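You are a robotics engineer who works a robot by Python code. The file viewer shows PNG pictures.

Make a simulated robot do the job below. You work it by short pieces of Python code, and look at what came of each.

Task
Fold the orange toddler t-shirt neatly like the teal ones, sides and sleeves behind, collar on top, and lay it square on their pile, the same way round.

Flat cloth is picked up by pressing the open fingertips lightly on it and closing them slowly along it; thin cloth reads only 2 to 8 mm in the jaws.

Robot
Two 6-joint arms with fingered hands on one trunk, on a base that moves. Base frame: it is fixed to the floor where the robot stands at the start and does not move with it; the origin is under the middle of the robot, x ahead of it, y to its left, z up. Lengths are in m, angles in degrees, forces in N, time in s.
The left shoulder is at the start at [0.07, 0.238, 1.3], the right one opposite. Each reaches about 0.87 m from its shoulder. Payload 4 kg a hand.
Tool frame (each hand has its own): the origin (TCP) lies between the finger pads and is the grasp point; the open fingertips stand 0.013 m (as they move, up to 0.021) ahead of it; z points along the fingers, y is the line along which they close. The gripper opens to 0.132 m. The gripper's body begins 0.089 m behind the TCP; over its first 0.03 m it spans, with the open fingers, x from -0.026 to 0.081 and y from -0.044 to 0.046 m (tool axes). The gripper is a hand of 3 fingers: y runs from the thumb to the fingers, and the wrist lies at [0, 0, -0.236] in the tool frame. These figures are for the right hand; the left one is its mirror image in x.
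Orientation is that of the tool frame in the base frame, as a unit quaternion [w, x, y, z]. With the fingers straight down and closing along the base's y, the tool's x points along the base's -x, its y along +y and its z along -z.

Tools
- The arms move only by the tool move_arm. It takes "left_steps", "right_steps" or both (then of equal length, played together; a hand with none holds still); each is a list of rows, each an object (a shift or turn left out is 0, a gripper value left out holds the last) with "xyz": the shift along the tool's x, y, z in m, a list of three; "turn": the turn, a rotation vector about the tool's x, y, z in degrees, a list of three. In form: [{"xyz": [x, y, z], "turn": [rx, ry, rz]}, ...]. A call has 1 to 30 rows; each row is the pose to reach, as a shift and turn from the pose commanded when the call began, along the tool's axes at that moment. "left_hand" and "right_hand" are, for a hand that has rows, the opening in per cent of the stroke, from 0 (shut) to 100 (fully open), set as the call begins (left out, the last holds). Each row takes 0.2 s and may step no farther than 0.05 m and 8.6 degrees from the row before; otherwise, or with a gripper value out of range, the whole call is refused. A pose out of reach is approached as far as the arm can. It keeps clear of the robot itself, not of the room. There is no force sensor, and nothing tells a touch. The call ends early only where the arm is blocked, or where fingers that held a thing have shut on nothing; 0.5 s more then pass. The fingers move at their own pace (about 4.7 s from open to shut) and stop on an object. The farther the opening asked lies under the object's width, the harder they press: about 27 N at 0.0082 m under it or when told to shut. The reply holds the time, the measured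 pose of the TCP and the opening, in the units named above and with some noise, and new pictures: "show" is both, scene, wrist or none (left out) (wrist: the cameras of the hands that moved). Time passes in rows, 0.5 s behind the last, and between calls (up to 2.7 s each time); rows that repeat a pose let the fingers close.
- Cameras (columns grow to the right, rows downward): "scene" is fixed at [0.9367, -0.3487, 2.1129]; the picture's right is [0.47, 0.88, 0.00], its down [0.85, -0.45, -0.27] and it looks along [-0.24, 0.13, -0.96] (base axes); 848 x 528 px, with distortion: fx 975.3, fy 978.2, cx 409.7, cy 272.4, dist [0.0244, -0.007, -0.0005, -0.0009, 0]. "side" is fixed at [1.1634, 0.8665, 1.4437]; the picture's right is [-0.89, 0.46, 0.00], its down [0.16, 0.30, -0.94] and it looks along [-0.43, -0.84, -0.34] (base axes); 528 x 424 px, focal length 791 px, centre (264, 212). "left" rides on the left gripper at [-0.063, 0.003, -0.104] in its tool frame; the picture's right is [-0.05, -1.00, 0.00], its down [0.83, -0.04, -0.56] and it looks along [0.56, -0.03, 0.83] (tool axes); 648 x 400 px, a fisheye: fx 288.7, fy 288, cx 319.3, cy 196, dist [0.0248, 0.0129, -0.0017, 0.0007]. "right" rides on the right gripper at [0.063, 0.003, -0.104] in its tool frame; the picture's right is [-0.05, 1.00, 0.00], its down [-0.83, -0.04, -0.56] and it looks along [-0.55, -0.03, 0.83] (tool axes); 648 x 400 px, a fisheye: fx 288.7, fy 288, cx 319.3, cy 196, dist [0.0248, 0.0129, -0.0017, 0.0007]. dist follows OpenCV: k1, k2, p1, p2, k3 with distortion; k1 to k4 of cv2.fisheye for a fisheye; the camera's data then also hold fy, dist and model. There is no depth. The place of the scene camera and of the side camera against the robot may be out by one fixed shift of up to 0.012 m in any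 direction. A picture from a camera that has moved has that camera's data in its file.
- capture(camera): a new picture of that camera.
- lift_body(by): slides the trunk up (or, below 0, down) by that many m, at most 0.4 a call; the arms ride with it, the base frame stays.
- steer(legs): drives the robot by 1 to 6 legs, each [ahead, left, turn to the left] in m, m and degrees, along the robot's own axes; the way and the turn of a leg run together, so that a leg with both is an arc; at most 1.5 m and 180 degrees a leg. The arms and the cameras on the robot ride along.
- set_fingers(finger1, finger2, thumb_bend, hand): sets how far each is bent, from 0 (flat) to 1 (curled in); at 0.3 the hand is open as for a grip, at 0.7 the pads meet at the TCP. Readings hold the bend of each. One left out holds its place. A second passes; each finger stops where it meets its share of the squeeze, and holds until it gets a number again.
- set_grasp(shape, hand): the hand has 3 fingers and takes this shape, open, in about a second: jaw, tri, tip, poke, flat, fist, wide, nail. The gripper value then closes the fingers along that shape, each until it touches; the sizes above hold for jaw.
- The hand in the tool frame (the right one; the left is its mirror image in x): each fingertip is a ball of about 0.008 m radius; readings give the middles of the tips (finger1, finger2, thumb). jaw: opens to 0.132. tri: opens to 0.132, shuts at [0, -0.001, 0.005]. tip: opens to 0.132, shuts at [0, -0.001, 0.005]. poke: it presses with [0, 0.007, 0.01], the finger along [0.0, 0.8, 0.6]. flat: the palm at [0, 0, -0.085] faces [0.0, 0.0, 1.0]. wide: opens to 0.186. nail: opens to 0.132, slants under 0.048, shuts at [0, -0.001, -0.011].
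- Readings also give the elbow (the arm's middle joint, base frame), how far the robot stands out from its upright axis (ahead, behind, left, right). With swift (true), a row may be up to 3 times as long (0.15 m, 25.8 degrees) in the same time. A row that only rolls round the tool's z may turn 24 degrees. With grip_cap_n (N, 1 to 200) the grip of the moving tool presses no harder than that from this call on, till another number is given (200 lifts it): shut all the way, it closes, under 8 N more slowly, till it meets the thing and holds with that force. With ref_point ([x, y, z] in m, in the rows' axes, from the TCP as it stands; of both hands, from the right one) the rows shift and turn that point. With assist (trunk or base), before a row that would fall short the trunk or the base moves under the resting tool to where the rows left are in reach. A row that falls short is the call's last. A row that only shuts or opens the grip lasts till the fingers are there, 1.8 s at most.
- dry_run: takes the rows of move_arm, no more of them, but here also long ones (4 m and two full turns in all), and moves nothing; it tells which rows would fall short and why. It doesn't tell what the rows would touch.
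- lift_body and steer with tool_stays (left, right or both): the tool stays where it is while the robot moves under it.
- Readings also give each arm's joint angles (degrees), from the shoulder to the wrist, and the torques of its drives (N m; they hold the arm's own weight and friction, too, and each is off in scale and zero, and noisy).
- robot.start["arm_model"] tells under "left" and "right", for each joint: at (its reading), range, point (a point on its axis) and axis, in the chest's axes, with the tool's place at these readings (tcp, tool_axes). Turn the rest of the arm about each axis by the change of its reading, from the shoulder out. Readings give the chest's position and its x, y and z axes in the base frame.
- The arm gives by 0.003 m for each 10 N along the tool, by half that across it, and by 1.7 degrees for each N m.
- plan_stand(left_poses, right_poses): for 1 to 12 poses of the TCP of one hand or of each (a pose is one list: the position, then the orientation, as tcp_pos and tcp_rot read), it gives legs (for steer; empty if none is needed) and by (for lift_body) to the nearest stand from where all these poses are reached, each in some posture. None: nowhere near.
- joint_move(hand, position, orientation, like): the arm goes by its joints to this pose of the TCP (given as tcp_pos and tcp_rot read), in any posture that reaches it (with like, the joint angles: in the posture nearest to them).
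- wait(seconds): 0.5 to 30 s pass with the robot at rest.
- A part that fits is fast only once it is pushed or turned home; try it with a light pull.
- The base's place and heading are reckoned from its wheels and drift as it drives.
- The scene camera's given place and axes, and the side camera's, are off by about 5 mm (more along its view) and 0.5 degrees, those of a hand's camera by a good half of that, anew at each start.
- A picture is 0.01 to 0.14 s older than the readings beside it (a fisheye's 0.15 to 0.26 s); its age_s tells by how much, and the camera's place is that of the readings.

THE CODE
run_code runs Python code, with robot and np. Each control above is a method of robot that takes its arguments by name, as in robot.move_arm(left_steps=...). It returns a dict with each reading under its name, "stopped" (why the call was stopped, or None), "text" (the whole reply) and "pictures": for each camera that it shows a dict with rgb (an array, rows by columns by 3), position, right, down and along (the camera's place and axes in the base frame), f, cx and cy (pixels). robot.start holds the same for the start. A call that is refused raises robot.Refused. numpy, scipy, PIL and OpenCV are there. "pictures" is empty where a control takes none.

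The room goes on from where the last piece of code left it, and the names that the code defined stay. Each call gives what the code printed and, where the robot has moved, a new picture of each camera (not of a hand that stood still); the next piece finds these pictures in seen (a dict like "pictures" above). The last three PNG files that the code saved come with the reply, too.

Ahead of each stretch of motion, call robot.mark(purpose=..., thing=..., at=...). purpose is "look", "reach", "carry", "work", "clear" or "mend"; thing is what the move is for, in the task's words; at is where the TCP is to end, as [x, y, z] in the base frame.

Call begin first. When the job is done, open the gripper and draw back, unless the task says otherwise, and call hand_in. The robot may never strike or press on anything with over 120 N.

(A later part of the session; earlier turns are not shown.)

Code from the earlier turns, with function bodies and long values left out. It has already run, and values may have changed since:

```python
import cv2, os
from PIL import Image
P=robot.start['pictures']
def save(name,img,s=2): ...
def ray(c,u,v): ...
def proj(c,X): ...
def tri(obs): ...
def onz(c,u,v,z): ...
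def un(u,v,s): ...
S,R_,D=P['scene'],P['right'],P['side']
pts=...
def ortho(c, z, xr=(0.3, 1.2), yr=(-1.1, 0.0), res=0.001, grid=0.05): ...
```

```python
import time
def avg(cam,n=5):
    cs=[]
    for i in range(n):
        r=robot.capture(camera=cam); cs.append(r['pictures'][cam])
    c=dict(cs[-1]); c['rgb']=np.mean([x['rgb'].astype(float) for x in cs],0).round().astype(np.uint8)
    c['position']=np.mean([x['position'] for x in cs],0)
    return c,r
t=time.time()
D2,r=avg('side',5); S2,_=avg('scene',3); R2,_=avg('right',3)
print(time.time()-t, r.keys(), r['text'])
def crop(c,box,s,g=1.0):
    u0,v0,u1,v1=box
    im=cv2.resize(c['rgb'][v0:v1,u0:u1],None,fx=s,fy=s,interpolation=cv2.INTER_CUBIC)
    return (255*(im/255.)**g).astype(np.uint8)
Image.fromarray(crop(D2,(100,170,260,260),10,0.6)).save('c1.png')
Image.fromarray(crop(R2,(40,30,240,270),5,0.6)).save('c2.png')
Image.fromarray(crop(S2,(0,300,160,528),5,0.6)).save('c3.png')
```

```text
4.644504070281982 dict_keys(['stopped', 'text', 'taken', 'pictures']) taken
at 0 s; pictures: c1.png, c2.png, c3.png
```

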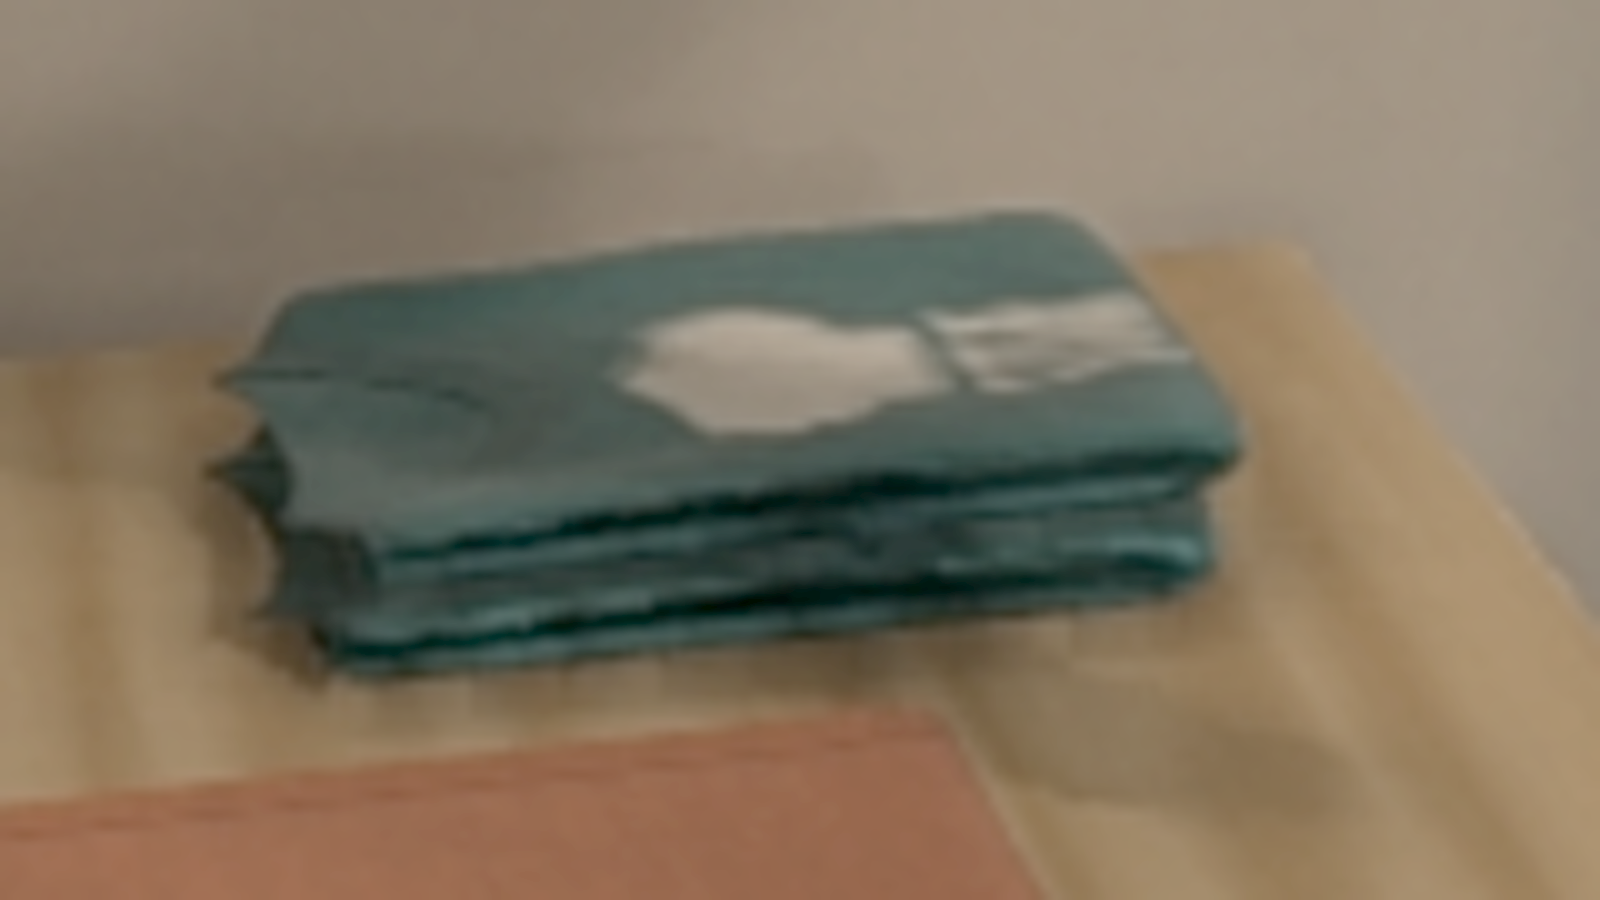

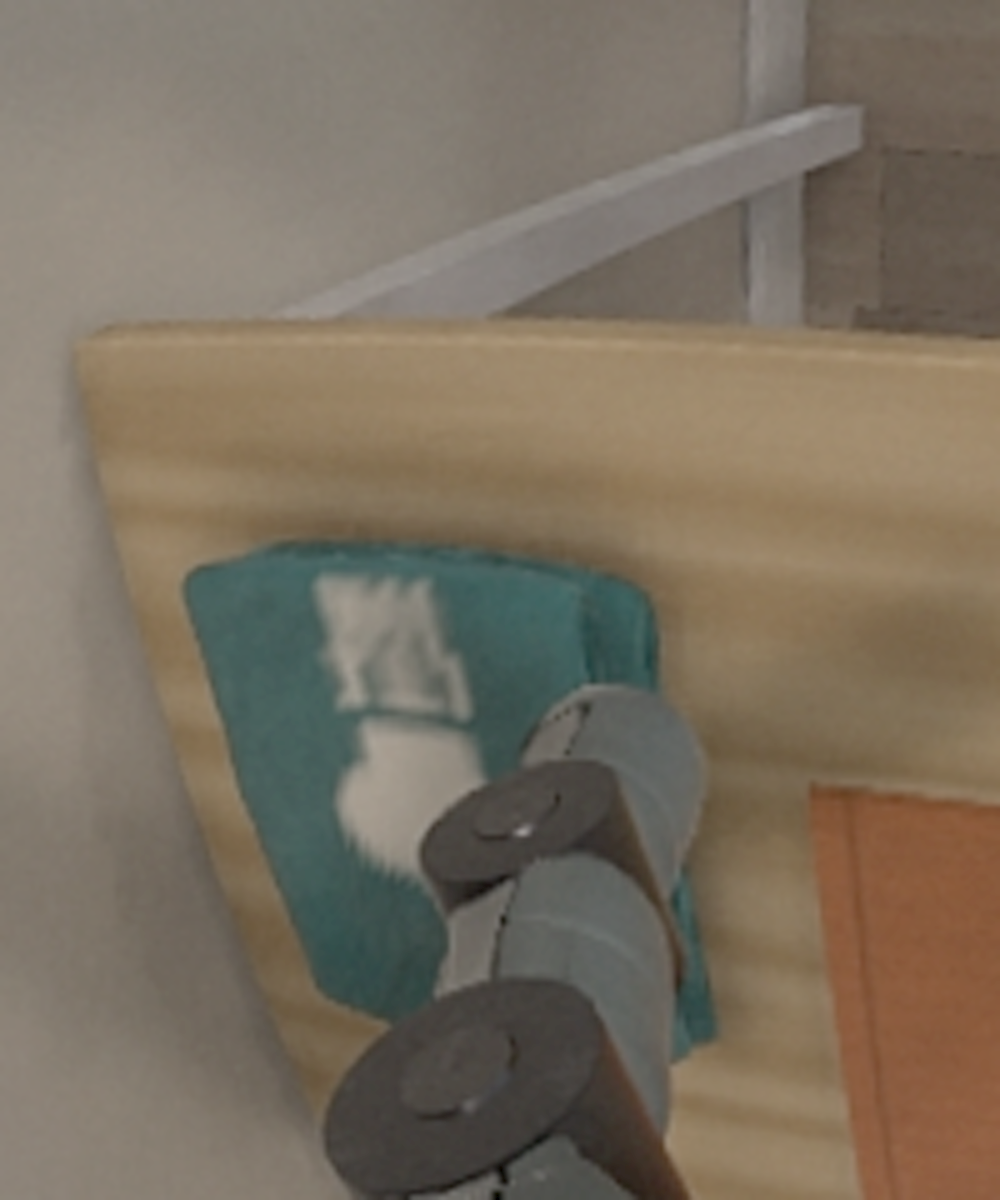

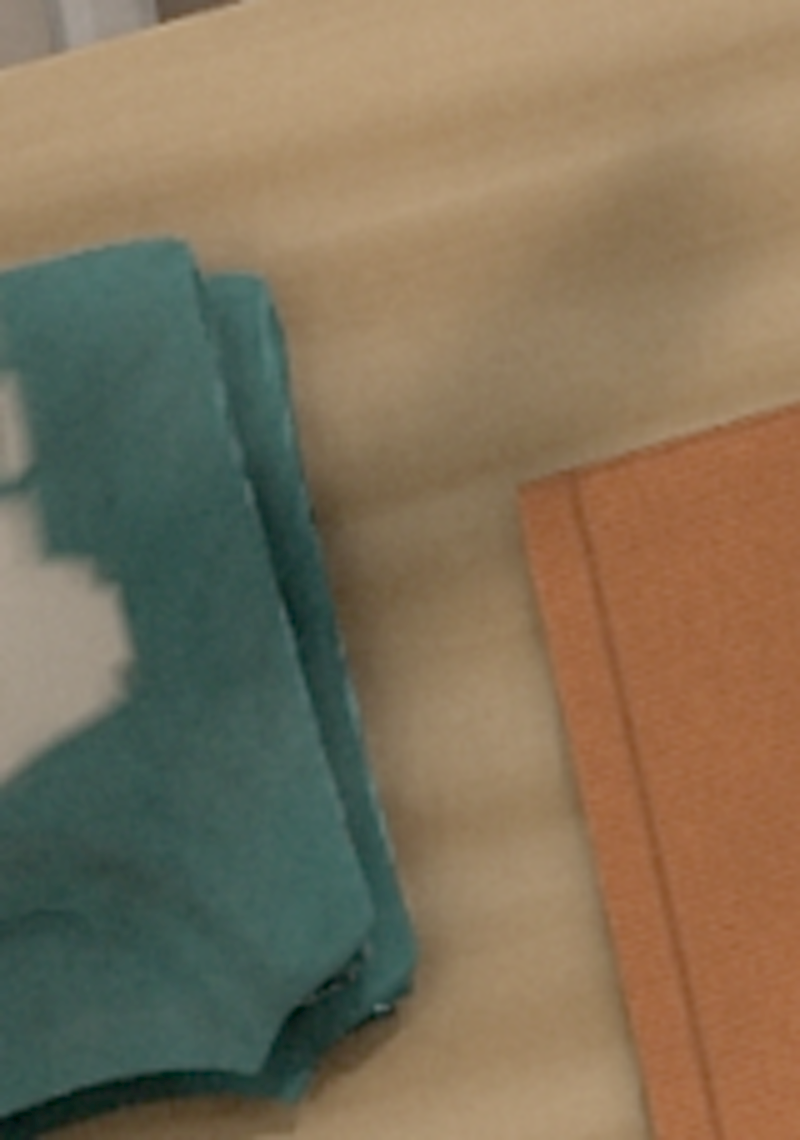

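```python
ZT=0.798
p1=onz(S,*un(822,394,2),ZT); p2=onz(S,*un(0,628,2),ZT); print(p1,p2)
dv=(p1-p2)[:2]; dv/=np.linalg.norm(dv); TH=np.arctan2(-dv[0],dv[1]); print('theta',np.degrees(TH))
O=np.array([p1[0],p1[1],0.]); RT=np.array([[np.cos(TH),-np.sin(TH),0],[np.sin(TH),np.cos(TH),0],[0,0,1]])
def toT(X): return (np.array(X)-O)@RT
def toB(X): return np.array(X,float)@RT.T+O
def c1(u,v): return (100+(u+.5)/10-.5,170+(v+.5)/10-.5)
def c2(u,v): return (40+(u+.5)/5-.5,30+(v+.5)/5-.5)
def c3(u,v): return (0+(u+.5)/5-.5,300+(v+.5)/5-.5)
for k,obs in {'near-left':[(D2,*c1(1240,440)),(R2,*c2(580,575)),(S2,*c3(187,240))],
 'near-right':[(D2,*c1(1055,213)),(R2,*c2(188,575))],
 'far-right':[(D2,*c1(295,295)),(R2,*c2(318,988))],
 'far-left':[(D2,*c1(375,545)),(S2,*c3(373,920))],
 'neck-left':[(D2,*c1(278,518)),(S2,*c3(262,1073))],
 'hat-left-base':[(D2,*c1(950,392)),(R2,*c2(475,728)),(S2,*c3(35,492))],
 'hat-right-base':[(D2,*c1(910,320)),(R2,*c2(362,720))],
 'low near-left':[(D2,*c1(1210,545)),(R2,*c2(645,595)),(S2,*c3(266,277))]}.items():
    X,e=tri(obs); print(k,toT(X),e)
print('leg R foot',toT(onz(R2,*c2(862,105),0)),toT(onz(R2,*c2(862,148),0)))
print('skirting floor',toT(onz(R2,*c2(806,20),0)),toT(onz(R2,*c2(803,300),0)), 'top',toT(onz(R2,*c2(748,20),0.08)))
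print('skirt S',toT(onz(S,*un(62,606,2),0)),toT(onz(S,*un(0,310,2),0)))
print('leg L foot',toT(onz(R_,*un(1130,214,3),0)),toT(onz(R_,*un(1150,210,3),0)),toT(onz(R_,*un(1133,238,3),0)))
print('table corner',toT(onz(R2,*c2(78,345),ZT)),toT(onz(D2,*c1(1305,250),ZT)))
print('table far',toT(onz(R_,*un(1158,1040,3),ZT)),toT(onz(R_,*un(610,995,3),ZT)))
print('robot',toT([0,0,0]))
for uv in [(460,70),(560,300),(650,355),(880,260),(935,170),(585,115),(765,30),(530,30)]:
    print(uv,onz(S,*un(*uv,2),0.27))
for k,(a,b,c) in pts.items():
    obs=[]
    if a: obs.append((S,*un(*a,2)))
    if b: obs.append((R_,*un(*b,3)))
    if c: obs.append((D,*un(*c,3)))
    print(k,toT(tri(obs)[0]))
def orthoT(c,z,ar=(-0.05,0.70),br=(-0.85,0.1),res=0.0008,grid=0.05,gain=1.35):
    xs=np.arange(ar[1],ar[0],-res); ys=np.arange(br[1],br[0],-res)
    Xg,Yg=np.meshgrid(xs,ys,indexing='ij')
    uv=proj(c,toB(np.stack([Xg.ravel(),Yg.ravel(),np.full(Xg.size,z)],1))).reshape(*Xg.shape,2).astype(np.float32)
    im=cv2.remap(c['rgb'],uv[...,0],uv[...,1],cv2.INTER_CUBIC)
    im=np.clip(im.astype(float)*gain,0,255).astype(np.uint8)
    if grid:
        ov=im.copy()
        gx=np.arange(np.ceil(ar[0]/grid)*grid,ar[1],grid); gy=np.arange(np.ceil(br[0]/grid)*grid,br[1],grid)
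        for x in gx:
            r=int(round((ar[1]-x)/res)); cv2.line(ov,(0,r),(im.shape[1],r),(255,255,255),1)
        for y in gy:
            q=int(round((br[1]-y)/res)); cv2.line(ov,(q,0),(q,im.shape[0]),(255,255,255),1)
        im=cv2.addWeighted(ov,0.2,im,0.8,0)
        for x in gx:
            r=int(round((ar[1]-x)/res)); cv2.putText(im,'%.2f'%x,(0,r+4),0,0.4,(255,255,0),1)
        for y in gy:
            q=int(round((br[1]-y)/res)); cv2.putText(im,'%.2f'%y,(q-20,12),0,0.4,(255,255,0),1)
    return im
ims=[orthoT(c,0.84,(0.0,0.35),(-0.80,-0.50),0.0005) for c in (S2,R2,D2)]
Image.fromarray(np.hstack(ims)).save('pile.png')
save('a_left.png',(255*(P['left']['rgb']/255.)**0.6).astype(np.uint8),3)
```

```text
[ 0.5115 -0.1204  0.798 ] [ 0.3964 -0.7006  0.798 ]
theta -11.222511903253501
near-left [ 0.0714 -0.5429  0.8265] [0.0033, 0.0025, 0.0012]
near-right [ 0.0807 -0.7134  0.8275] [0.0004, 0.0004]
far-right [ 0.2679 -0.7087  0.8276] [0.0018, 0.0018]
far-left [ 0.2652 -0.5303  0.8287] [0.0057, 0.0057]
neck-left [ 0.2879 -0.5665  0.8229] [0.0, 0.0]
hat-left-base [ 0.1288 -0.5922  0.829 ] [0.0026, 0.0006, 0.003]
hat-right-base [ 0.1312 -0.6417  0.8293] [0.0003, 0.0003]
low near-left [ 0.0831 -0.529   0.809 ] [0.0019, 0.0012, 0.0021]
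leg R foot [ 0.0201 -0.7344  0.    ] [ 0.057  -0.7331  0.    ]
skirting floor [-0.0508 -0.7873  0.    ] [ 0.1942 -0.7856  0.    ] top [-0.0551 -0.8049  0.08  ]
skirt S [-0.285  -0.7949  0.    ] [-0.6533 -0.796   0.    ]
leg L foot [ 0.025 -0.048  0.   ] [ 0.0139 -0.0215  0.    ] [ 0.0578 -0.0367  0.    ]
table corner [ 0.0038 -0.7786  0.798 ] [ 0.0085 -0.7548  0.798 ]
table far [0.6724 0.0136 0.798 ] [ 0.679  -0.5443  0.798 ]
robot [-0.5252  0.0186  0.    ]
(460, 70) [-0.1556 -0.1948  0.27  ]
(560, 300) [ 0.1264 -0.2162  0.27  ]
(650, 355) [ 0.2225 -0.1623  0.27  ]
(880, 260) [0.2407 0.0919 0.27  ]
(935, 170) [0.1791 0.1903 0.27  ]
(585, 115) [-0.0475 -0.102   0.27  ]
(765, 30) [-0.047   0.1099  0.27  ]
(530, 30) [-0.1634 -0.1095  0.27  ]
hem_near [ 0.1561 -0.4777  0.7975]
pit_near [ 0.1534 -0.2137  0.7977]
slv_near_lo [ 0.1163 -0.2287  0.8009]
slv_near_hi [ 0.0611 -0.1352  0.7989]
neck_near [ 0.2665 -0.0244  0.7979]
sh_near [ 0.1792 -0.0653  0.8005]
neck_far [ 0.3747 -0.0239  0.7995]
hem_far [ 0.4877 -0.4744  0.799 ]
slv_far_lo [ 0.5272 -0.225   0.8012]
pit_far [ 0.4884 -0.2125  0.7976]
tbl_corner [ 0.0039 -0.7867  0.7887]
at 0 s; pictures: pile.png, a_left.png
```

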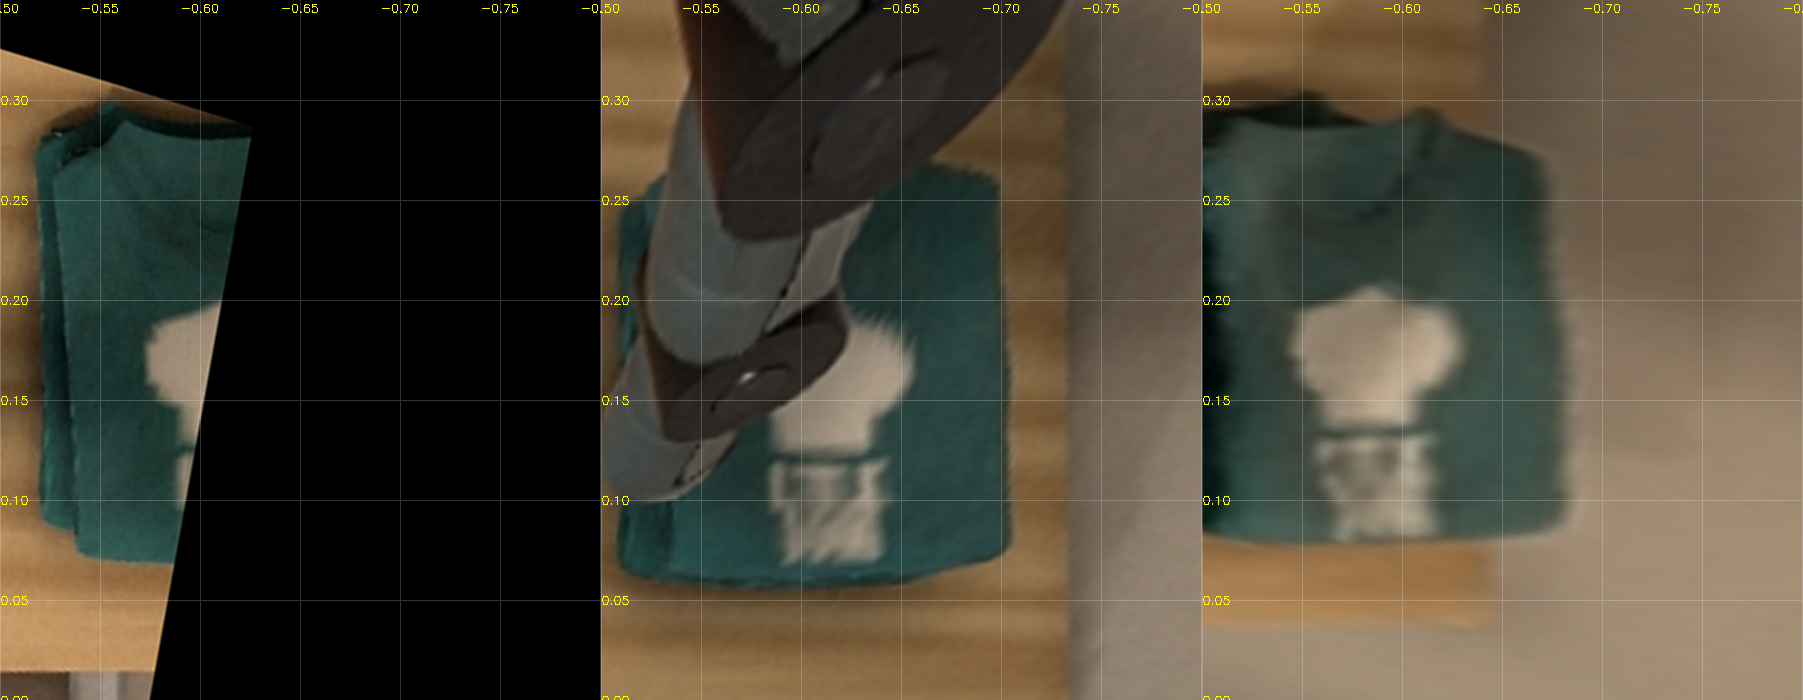

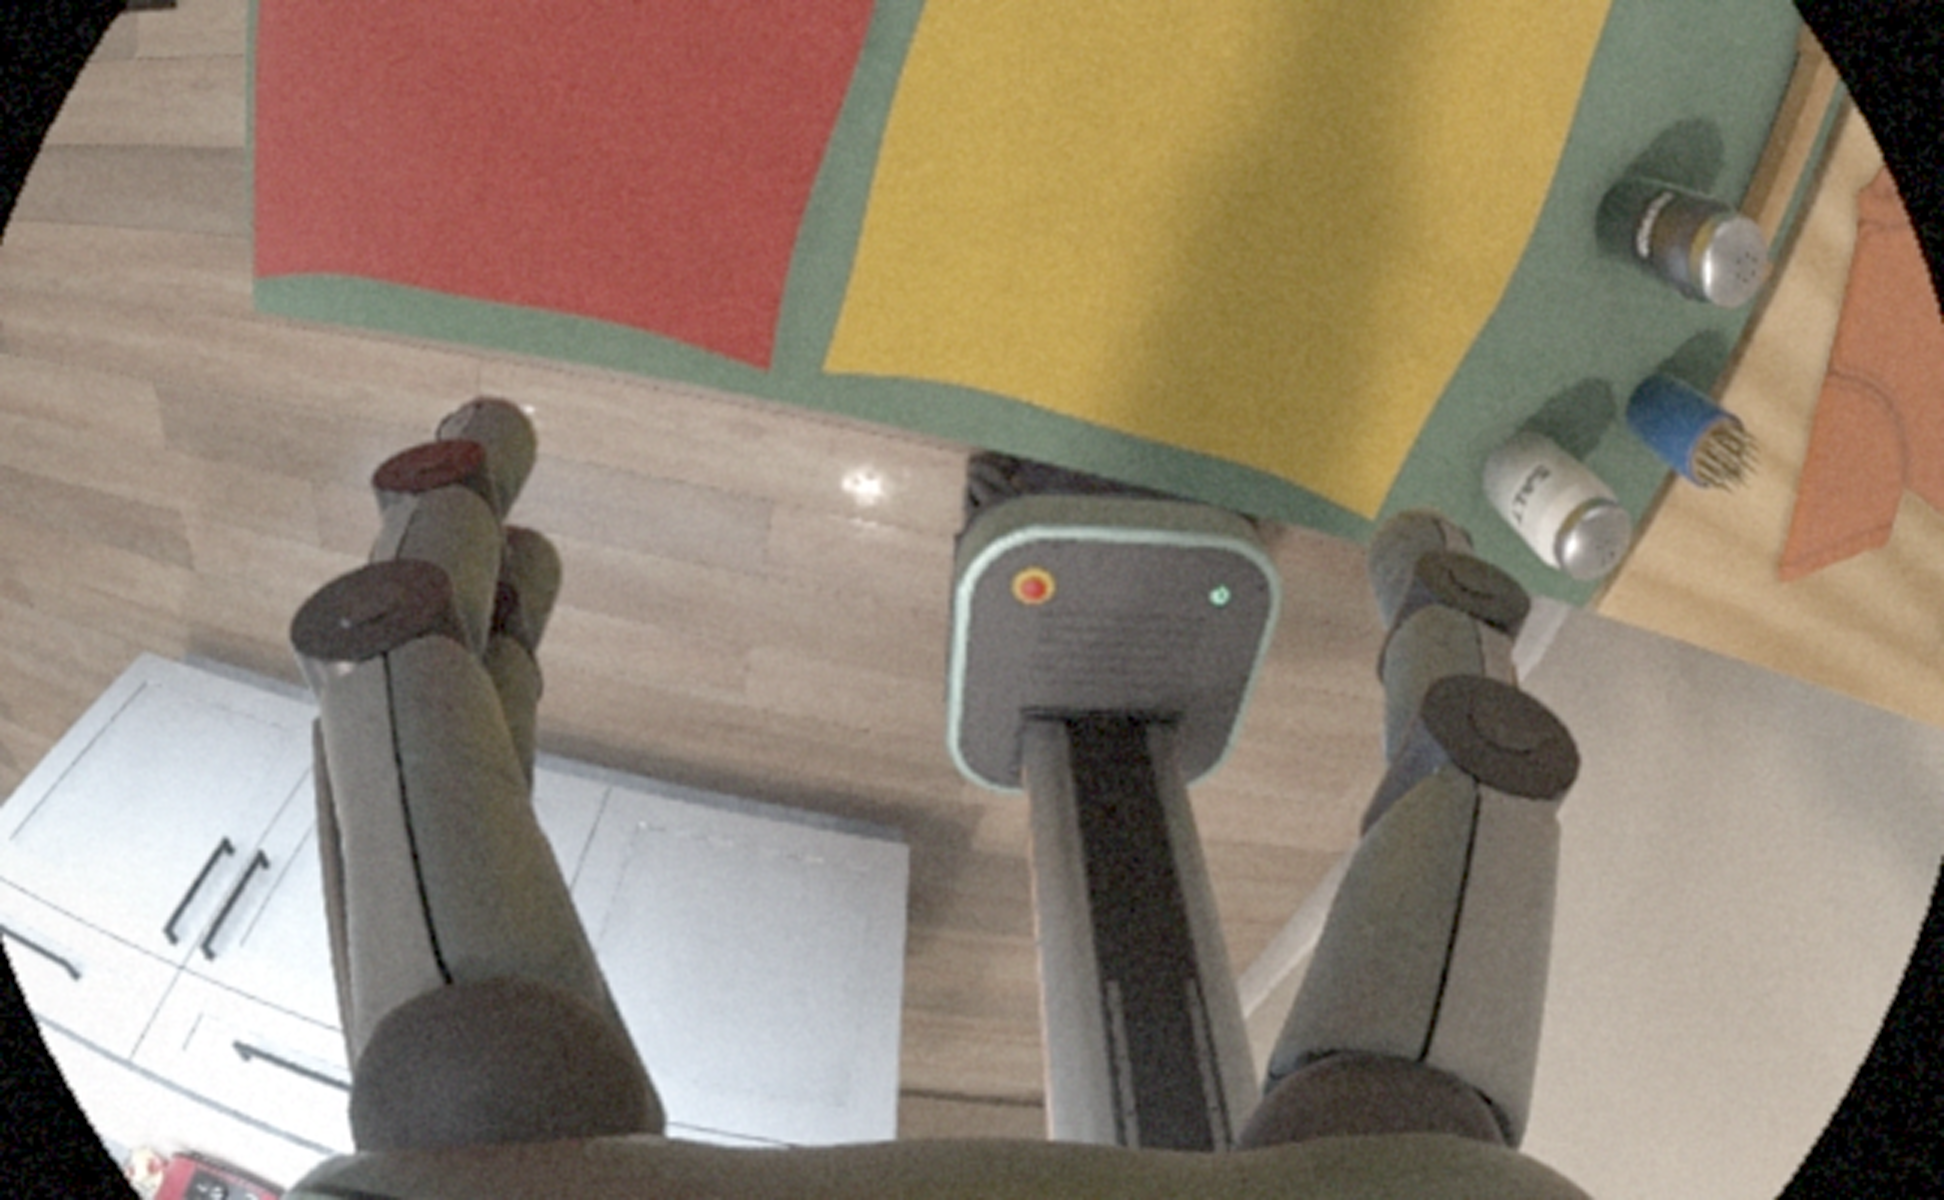

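```python
from scipy.spatial.transform import Rotation as Rot, Slerp
from scipy.optimize import least_squares
AM=robot.start['arm_model']
def rodr(ax,ang):
    x,y,z=ax;K=np.array([[0,-z,y],[z,0,-x],[-y,x,0]]);return np.eye(3)+np.sin(ang)*K+(1-np.cos(ang))*K@K
def fk(h,q,full=False):
    m=AM[h];R=np.eye(3);t=np.zeros(3);pp=[];aa=[]
    for i in range(7):
        ax=np.array(m['axis'][i]);p=np.array(m['point'][i])
        pp.append(R@p+t);aa.append(R@ax)
        if i==2: continue
        Ri=rodr(ax/np.linalg.norm(ax),np.radians(q[i]-m['at'][i]))
        t=R@(p-Ri@p)+t;R=R@Ri
    T=np.array(m['tool_axes']).T
    out=(R@np.array(m['tcp'])+t,R@T)
    return out+(np.array(pp),np.array(aa)) if full else out
IDX=[0,1,3,4,5,6]
def ik(h,p,Rm,q0,it=40):
    q=np.array(q0,float)
    for k in range(it):
        x,Rr,pp,aa=fk(h,q,True)
        E=Rm@Rr.T; w=Rot.from_matrix(E).as_rotvec()
        e=np.r_[p-x,w*0.3]
        if np.linalg.norm(e)<2e-4: break
        J=np.vstack([np.cross(aa[IDX],x-pp[IDX]).T,aa[IDX].T*0.3])
        dq=J.T@np.linalg.solve(J@J.T+1e-4*np.eye(6),e)
        dq*=min(1,0.5/np.abs(dq).max()); q[IDX]+=np.degrees(dq)
        q[3]=np.clip(q[3],1,170)
    return q,np.linalg.norm(e)
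def margin(h,q):
    r=np.array(AM[h]['range']);return np.minimum(q-r[:,0],r[:,1]-q)[IDX]
def Rz(d): return rodr((0,0,1),np.radians(d))
def chest(st): # st=(a,b,heading in table frame,chest z)
    R=Rz(st[2]);return np.array([st[0],st[1],st[3]])+R@np.array([0.002,0,0]),R
def ikT(h,p,Rm,st,q0):
    c,R=chest(st);return ik(h,R.T@(np.array(p)-c),R.T@Rm,q0)
def tool(yaw,lean=(0,0)):
    # y axis at yaw (deg from +a, table frame); z down; lean = wrist leans toward (a,b), degrees
    y=Rz(yaw)@np.array([1.,0,0]);z=np.array([0,0,-1.]);R=np.stack([np.cross(y,z),y,z],1)
    l=np.array([lean[0],lean[1],0.]);n=np.linalg.norm(l)
    if n>1e-9: R=rodr(np.cross([0,0,1.],l/n),np.radians(n))@R
    return R
for h in ('left','right'):
    for q in ([0,0,0,0,0,0,0],[56.6,0,0,58.1,0,-114.6,0],[56.6,0,0,58.1,0,114.6,0],[30,0,0,58.1,0,-88,0],[30,0,0,58.1,0,88,0]):
        x,Rr,pp,aa=fk(h,q,True);print(h,q,x,'y',Rr[:,1],'z',Rr[:,2],'elbow',pp[3],'wrist',pp[5])
st=(-0.26,-0.27,0,1.35)
for h,b in (('left',-0.07),('right',-0.455)):
    for yaw in (0,180):
        sols=[]
        for s in range(30):
            rg=np.array(AM[h]['range']);q0=rg[:,0]+np.random.rand(7)*(rg[:,1]-rg[:,0])
            q,e=ikT(h,(0.23,b,0.81),tool(yaw),st,q0); q=(q+180)%360-180
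            if e<1e-3 and not any(np.abs(q-x).max()<2 for x in sols): sols.append(q)
        for q in sols:
            if margin(h,q).min()>-20: print(h,yaw,q.round(0),margin(h,q).min().round(0))
```

```text
left [0, 0, 0, 0, 0, 0, 0] [ 0.0687  0.2383 -0.8718] y [1.     0.     0.0027] z [ 0.0027 -0.0008 -1.    ] elbow [ 0.0972  0.2386 -0.32  ] wrist [ 0.068   0.2384 -0.6355]
left [56.6, 0, 0, 58.1, 0, -114.6, 0] [ 0.6507  0.2388 -0.2811] y [1.     0.     0.0045] z [ 0.0045 -0.0009 -1.    ] elbow [ 0.3508  0.2387 -0.1503] wrist [ 0.6497  0.2389 -0.0448]
left [56.6, 0, 0, 58.1, 0, 114.6, 0] [0.4701 0.2391 0.1088] y [-0.65   -0.0008 -0.7599] z [-0.7599  0.0006  0.6501] elbow [ 0.3508  0.2387 -0.1503] wrist [ 0.6497  0.2389 -0.0448]
left [30, 0, 0, 58.1, 0, -88, 0] [ 0.5687  0.2385 -0.5375] y [1.     0.     0.0045] z [ 0.0045 -0.0009 -1.    ] elbow [ 0.2532  0.2386 -0.2617] wrist [ 0.5677  0.2387 -0.3012]
left [30, 0, 0, 58.1, 0, 88, 0] [ 0.5831  0.239  -0.0654] y [-0.9979 -0.0001  0.0653] z [0.0653 0.0009 0.9979] elbow [ 0.2532  0.2386 -0.2617] wrist [ 0.5677  0.2387 -0.3012]
right [0, 0, 0, 0, 0, 0, 0] [ 0.0688 -0.2374 -0.8715] y [1.     0.0002 0.0028] z [ 0.0028 -0.001  -1.    ] elbow [ 0.0972 -0.2368 -0.3197] wrist [ 0.0682 -0.2371 -0.6351]
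right [56.6, 0, 0, 58.1, 0, -114.6, 0] [ 0.6508 -0.2369 -0.2808] y [1.     0.     0.0045] z [ 0.0045 -0.001  -1.    ] elbow [ 0.351  -0.2367 -0.1498] wrist [ 0.6497 -0.2366 -0.0444]
right [56.6, 0, 0, 58.1, 0, 114.6, 0] [ 0.4701 -0.2365  0.1093] y [-0.65   -0.0006 -0.7599] z [-0.7599  0.0006  0.65  ] elbow [ 0.351  -0.2367 -0.1498] wrist [ 0.6497 -0.2366 -0.0444]
right [30, 0, 0, 58.1, 0, -88, 0] [ 0.5688 -0.2371 -0.5372] y [1.     0.0001 0.0045] z [ 0.0045 -0.0011 -1.    ] elbow [ 0.2534 -0.2368 -0.2613] wrist [ 0.5677 -0.2368 -0.3008]
right [30, 0, 0, 58.1, 0, 88, 0] [ 0.5831 -0.2366 -0.0649] y [-0.9979  0.0002  0.0653] z [0.0653 0.001  0.9979] elbow [ 0.2534 -0.2368 -0.2613] wrist [ 0.5677 -0.2368 -0.3008]
left 0 [ 14.  -6.   0.  81.  -6. -95.   1.] 17.0
left 0 [  14.   -6.    0.   81.  174.   95. -179.] -10.0
left 180 [ 14.  -6.   0.  81. 175.  95.   1.] -11.0
left 180 [  14.   -6.    0.   81.   -5.  -95. -179.] -7.0
right 0 [  14.   -7.    0.   81.  173.   95. -179.] -9.0
right 0 [ 14.  -7.   0.  81.  -7. -95.   1.] 16.0
right 180 [ 14.  -7.   0.  81. 173.  95.   1.] -9.0
right 180 [  14.   -7.    0.   81.   -7.  -95. -179.] -7.0
at 0 s; pictures: none, as the robot has not moved
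```

```python
def segd(p1,q1,p2,q2):
    t=np.linspace(0,1,9)[:,None];A=p1+(q1-p1)*t;B=p2+(q2-p2)*t
    return np.linalg.norm(A[:,None]-B[None],axis=2).min()
def caps(h,q,st):
    c,R=chest(st);x,Rr,pp,aa=fk(h,q,True);f=lambda v:R@v+c
    sx=1 if h=='right' else -1
    el,wr,sh=f(pp[3]),f(pp[5]),f(pp[1]);a6=R@aa[5];a4=R@aa[3]
    T=lambda v:f(x+Rr@np.array(v))
    return [(sh,el,0.06),(el-a4*0.02,el+a4*0.02,0.06),(el,wr,0.045),(wr-a6*0.025,wr+a6*0.025,0.055),(wr,T([0,0,-0.1]),0.045),
            (T([0,0,-0.11]),T([sx*0.063,0,-0.105]),0.02),(T([0,0,-0.1]),T([0,0,-0.01]),0.025),(sh,sh,0.08)]
def base_clear(st):
    # rounded box: +-0.245 x +-0.235, corner radius 0.07
    R=Rz(st[2])[:2,:2];c=np.array(st[:2]);hx,hy,r=0.245-0.06,0.235-0.06,0.06
    def dist(p):
        v=np.abs(R.T@(np.array(p)-c))-[hx,hy];return np.linalg.norm(np.maximum(v,0))+min(v.max(),0)-r
    legs=[(0.015,-0.055),(0.06,-0.055),(0.012,-0.015),(0.012,0.06),(0.015,-0.73),(0.06,-0.73),(0.015,-0.77)]
    w=min((c+R@np.array([i*hx,j*hy]))[1] for i in(-1,1) for j in(-1,1))-r+0.787
    return min(min(dist(p) for p in legs),w)
def qguess(h,Rm,st):
    y=Rz(-st[2])@Rm[:,1];yaw=np.degrees(np.arctan2(y[1],y[0]))
    return [30,0,0,60,0,-90,yaw if h=='left' else -yaw]
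def evalpose(st,PL,PR,verbose=False):
    out={};cs={};qs={}
    for h,Pp in (('left',PL),('right',PR)):
        if Pp is None: continue
        q,e=ikT(h,Pp[0],Pp[1],st,qguess(h,Pp[1],st));q=(q+180)%360-180
        m=margin(h,q);m[2]=min(q[3]-15,m[2])
        out[h]=m.min()-e*2000 if e>1e-3 else m.min();cs[h]=caps(h,q,st);qs[h]=q
    arm=min(segd(a[0],a[1],b[0],b[1])-a[2]-b[2] for a in cs['left'][2:7] for b in cs['right'][2:7]) if len(cs)==2 else 1
    wall=min(min(a[0][1],a[1][1])-a[2]+0.805 for h in cs for a in cs[h])
    tab=min(min(a[0][2],a[1][2])-a[2]-ZT for h in cs for a in cs[h][:4])
    if verbose: print(' L',qs.get('left',np.zeros(1)).round(0),'R',qs.get('right',np.zeros(1)).round(0),'jm %.1f arm %.3f wall %.3f tab %.3f base %.3f'%(min(out.values()),arm,wall,tab,base_clear(st)))
    return min(out.values()),arm,wall,tab
def score(st,poses):
    s=[base_clear(st)*250,(1.49-st[3])*1000,(-0.12-st[0])*500]
    for PL,PR in poses:
        j,a,w,t=evalpose(st,PL,PR);s+=[j,a*400,w*250,(t-0.08)*250]
    return min(s)
from scipy.optimize import minimize
def best(poses,x0s):
    bb=None
    for x0 in x0s:
        sc=np.array([0.1,0.1,20,0.1])
        r=minimize(lambda x:-score(x*sc,poses),np.array(x0)/sc,method='Nelder-Mead',options=dict(maxfev=250,xatol=0.02,fatol=0.1,initial_simplex=np.array(x0)/sc+np.vstack([np.zeros(4),np.eye(4)*0.5])))
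        if bb is None or r.fun<bb[0]: bb=(r.fun,r.x*sc)
    return -bb[0],bb[1]
print(fk('left',[30,0,0,60,0,-90,40])[1][:,1],fk('right',[30,0,0,60,0,-90,40])[1][:,1])
t=time.time()
for th,C in ((0,(0.14,-0.25)),(-15,(0.17,-0.24)),(-25,(0.2,-0.23)),(-45,(0.245,-0.22))):
    d=np.array([-np.sin(np.radians(th)),np.cos(np.radians(th)),0]);n=np.array([d[1],-d[0],0]);Cc=np.array([*C,0.815])
    for ln in (0,10):
        poses=[((Cc-0.063*n,tool(270+th,-ln*n[:2])),(Cc+0.063*n,tool(90+th,ln*n[:2])))]
        s,st=best(poses,[(-0.25,-0.42,22,1.4)])
        print(th,ln,round(s,1),st.round(3));evalpose(st,*poses[0],True)
print(time.time()-t)
```

```text
[0.766  0.6428 0.0015] [ 0.7661 -0.6427  0.0028]
0 0 -0.9 [-0.227 -0.435 20.957  1.478]
 L [  -7.  -24.    0.   75.  -25.  -70. -105.] R [ 35. -24.   0.  15. -24. -55. -41.] jm -0.9 arm -0.002 wall 0.093 tab 0.198 base 0.062
0 10 1.3 [-0.164 -0.478 29.917  1.488]
 L [ -18.  -22.    0.   84.  -17.  -58. -120.] R [ 33. -21.   0.  18. -13. -60. -40.] jm 1.4 arm 0.036 wall 0.076 tab 0.192 base 0.005
-15 0 -0.9 [-0.235 -0.327  6.237  1.475]
 L [  -6.  -24.    0.   76.  -25.  -71. -105.] R [ 34. -24.   0.  17. -24. -56. -41.] jm -0.9 arm -0.002 wall 0.171 tab 0.198 base 0.055
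-15 10 4.1 [-0.181 -0.467 27.727  1.477]
 L [  -9.  -19.    0.   80.  -13.  -64. -132.] R [ 34. -19.   0.  20.  -8. -62. -31.] jm 4.1 arm 0.036 wall 0.081 tab 0.191 base 0.019
-25 0 -1.2 [-0.218 -0.258 -0.517  1.477]
 L [  -4.  -24.    0.   73.  -26.  -70. -107.] R [ 33. -23.   0.  20. -23. -57. -40.] jm -1.2 arm -0.003 wall 0.230 tab 0.198 base -0.005
-25 10 5.0 [-0.219 -0.469 25.367  1.419]
 L [   1.  -18.    0.   81.  -10.  -76. -139.] R [ 41. -18.   0.  21.  -5. -68. -25.] jm 5.0 arm 0.036 wall 0.072 tab 0.191 base 0.021
-45 0 -3.4 [-0.289 -0.128 -9.09   1.36 ]
 L [  18.  -26.    0.   67.  -25.  -87. -116.] R [ 53. -18.   0.  13. -11. -67. -35.] jm -3.2 arm -0.008 wall 0.353 tab 0.198 base 0.034
-45 10 8.3 [-0.23  -0.456 24.496  1.407]
 L [  17.  -15.    0.   64.   -5.  -78. -155.] R [ 41. -15.   0.  25.  -1. -69. -10.] jm 8.3 arm 0.036 wall 0.082 tab 0.191 base 0.035
3.655956745147705
at 0 s; pictures: none, as the robot has not moved
```

```python
import shutil, importlib.util, multiprocessing
print([ (m,importlib.util.find_spec(m) is not None) for m in ('numba','matplotlib')], shutil.which('gcc'), shutil.which('cc'), multiprocessing.cpu_count())
Image.fromarray(orthoT(S2,0.799,(0.0,0.62),(-0.55,0.05),0.0005)).save('t_s.png')
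Image.fromarray(orthoT(R2,0.799,(0.0,0.62),(-0.55,0.05),0.0005)).save('t_r.png')
```

```text
[('numba', False), ('matplotlib', False)] None None 2
at 0 s; pictures: t_s.png, t_r.png
```

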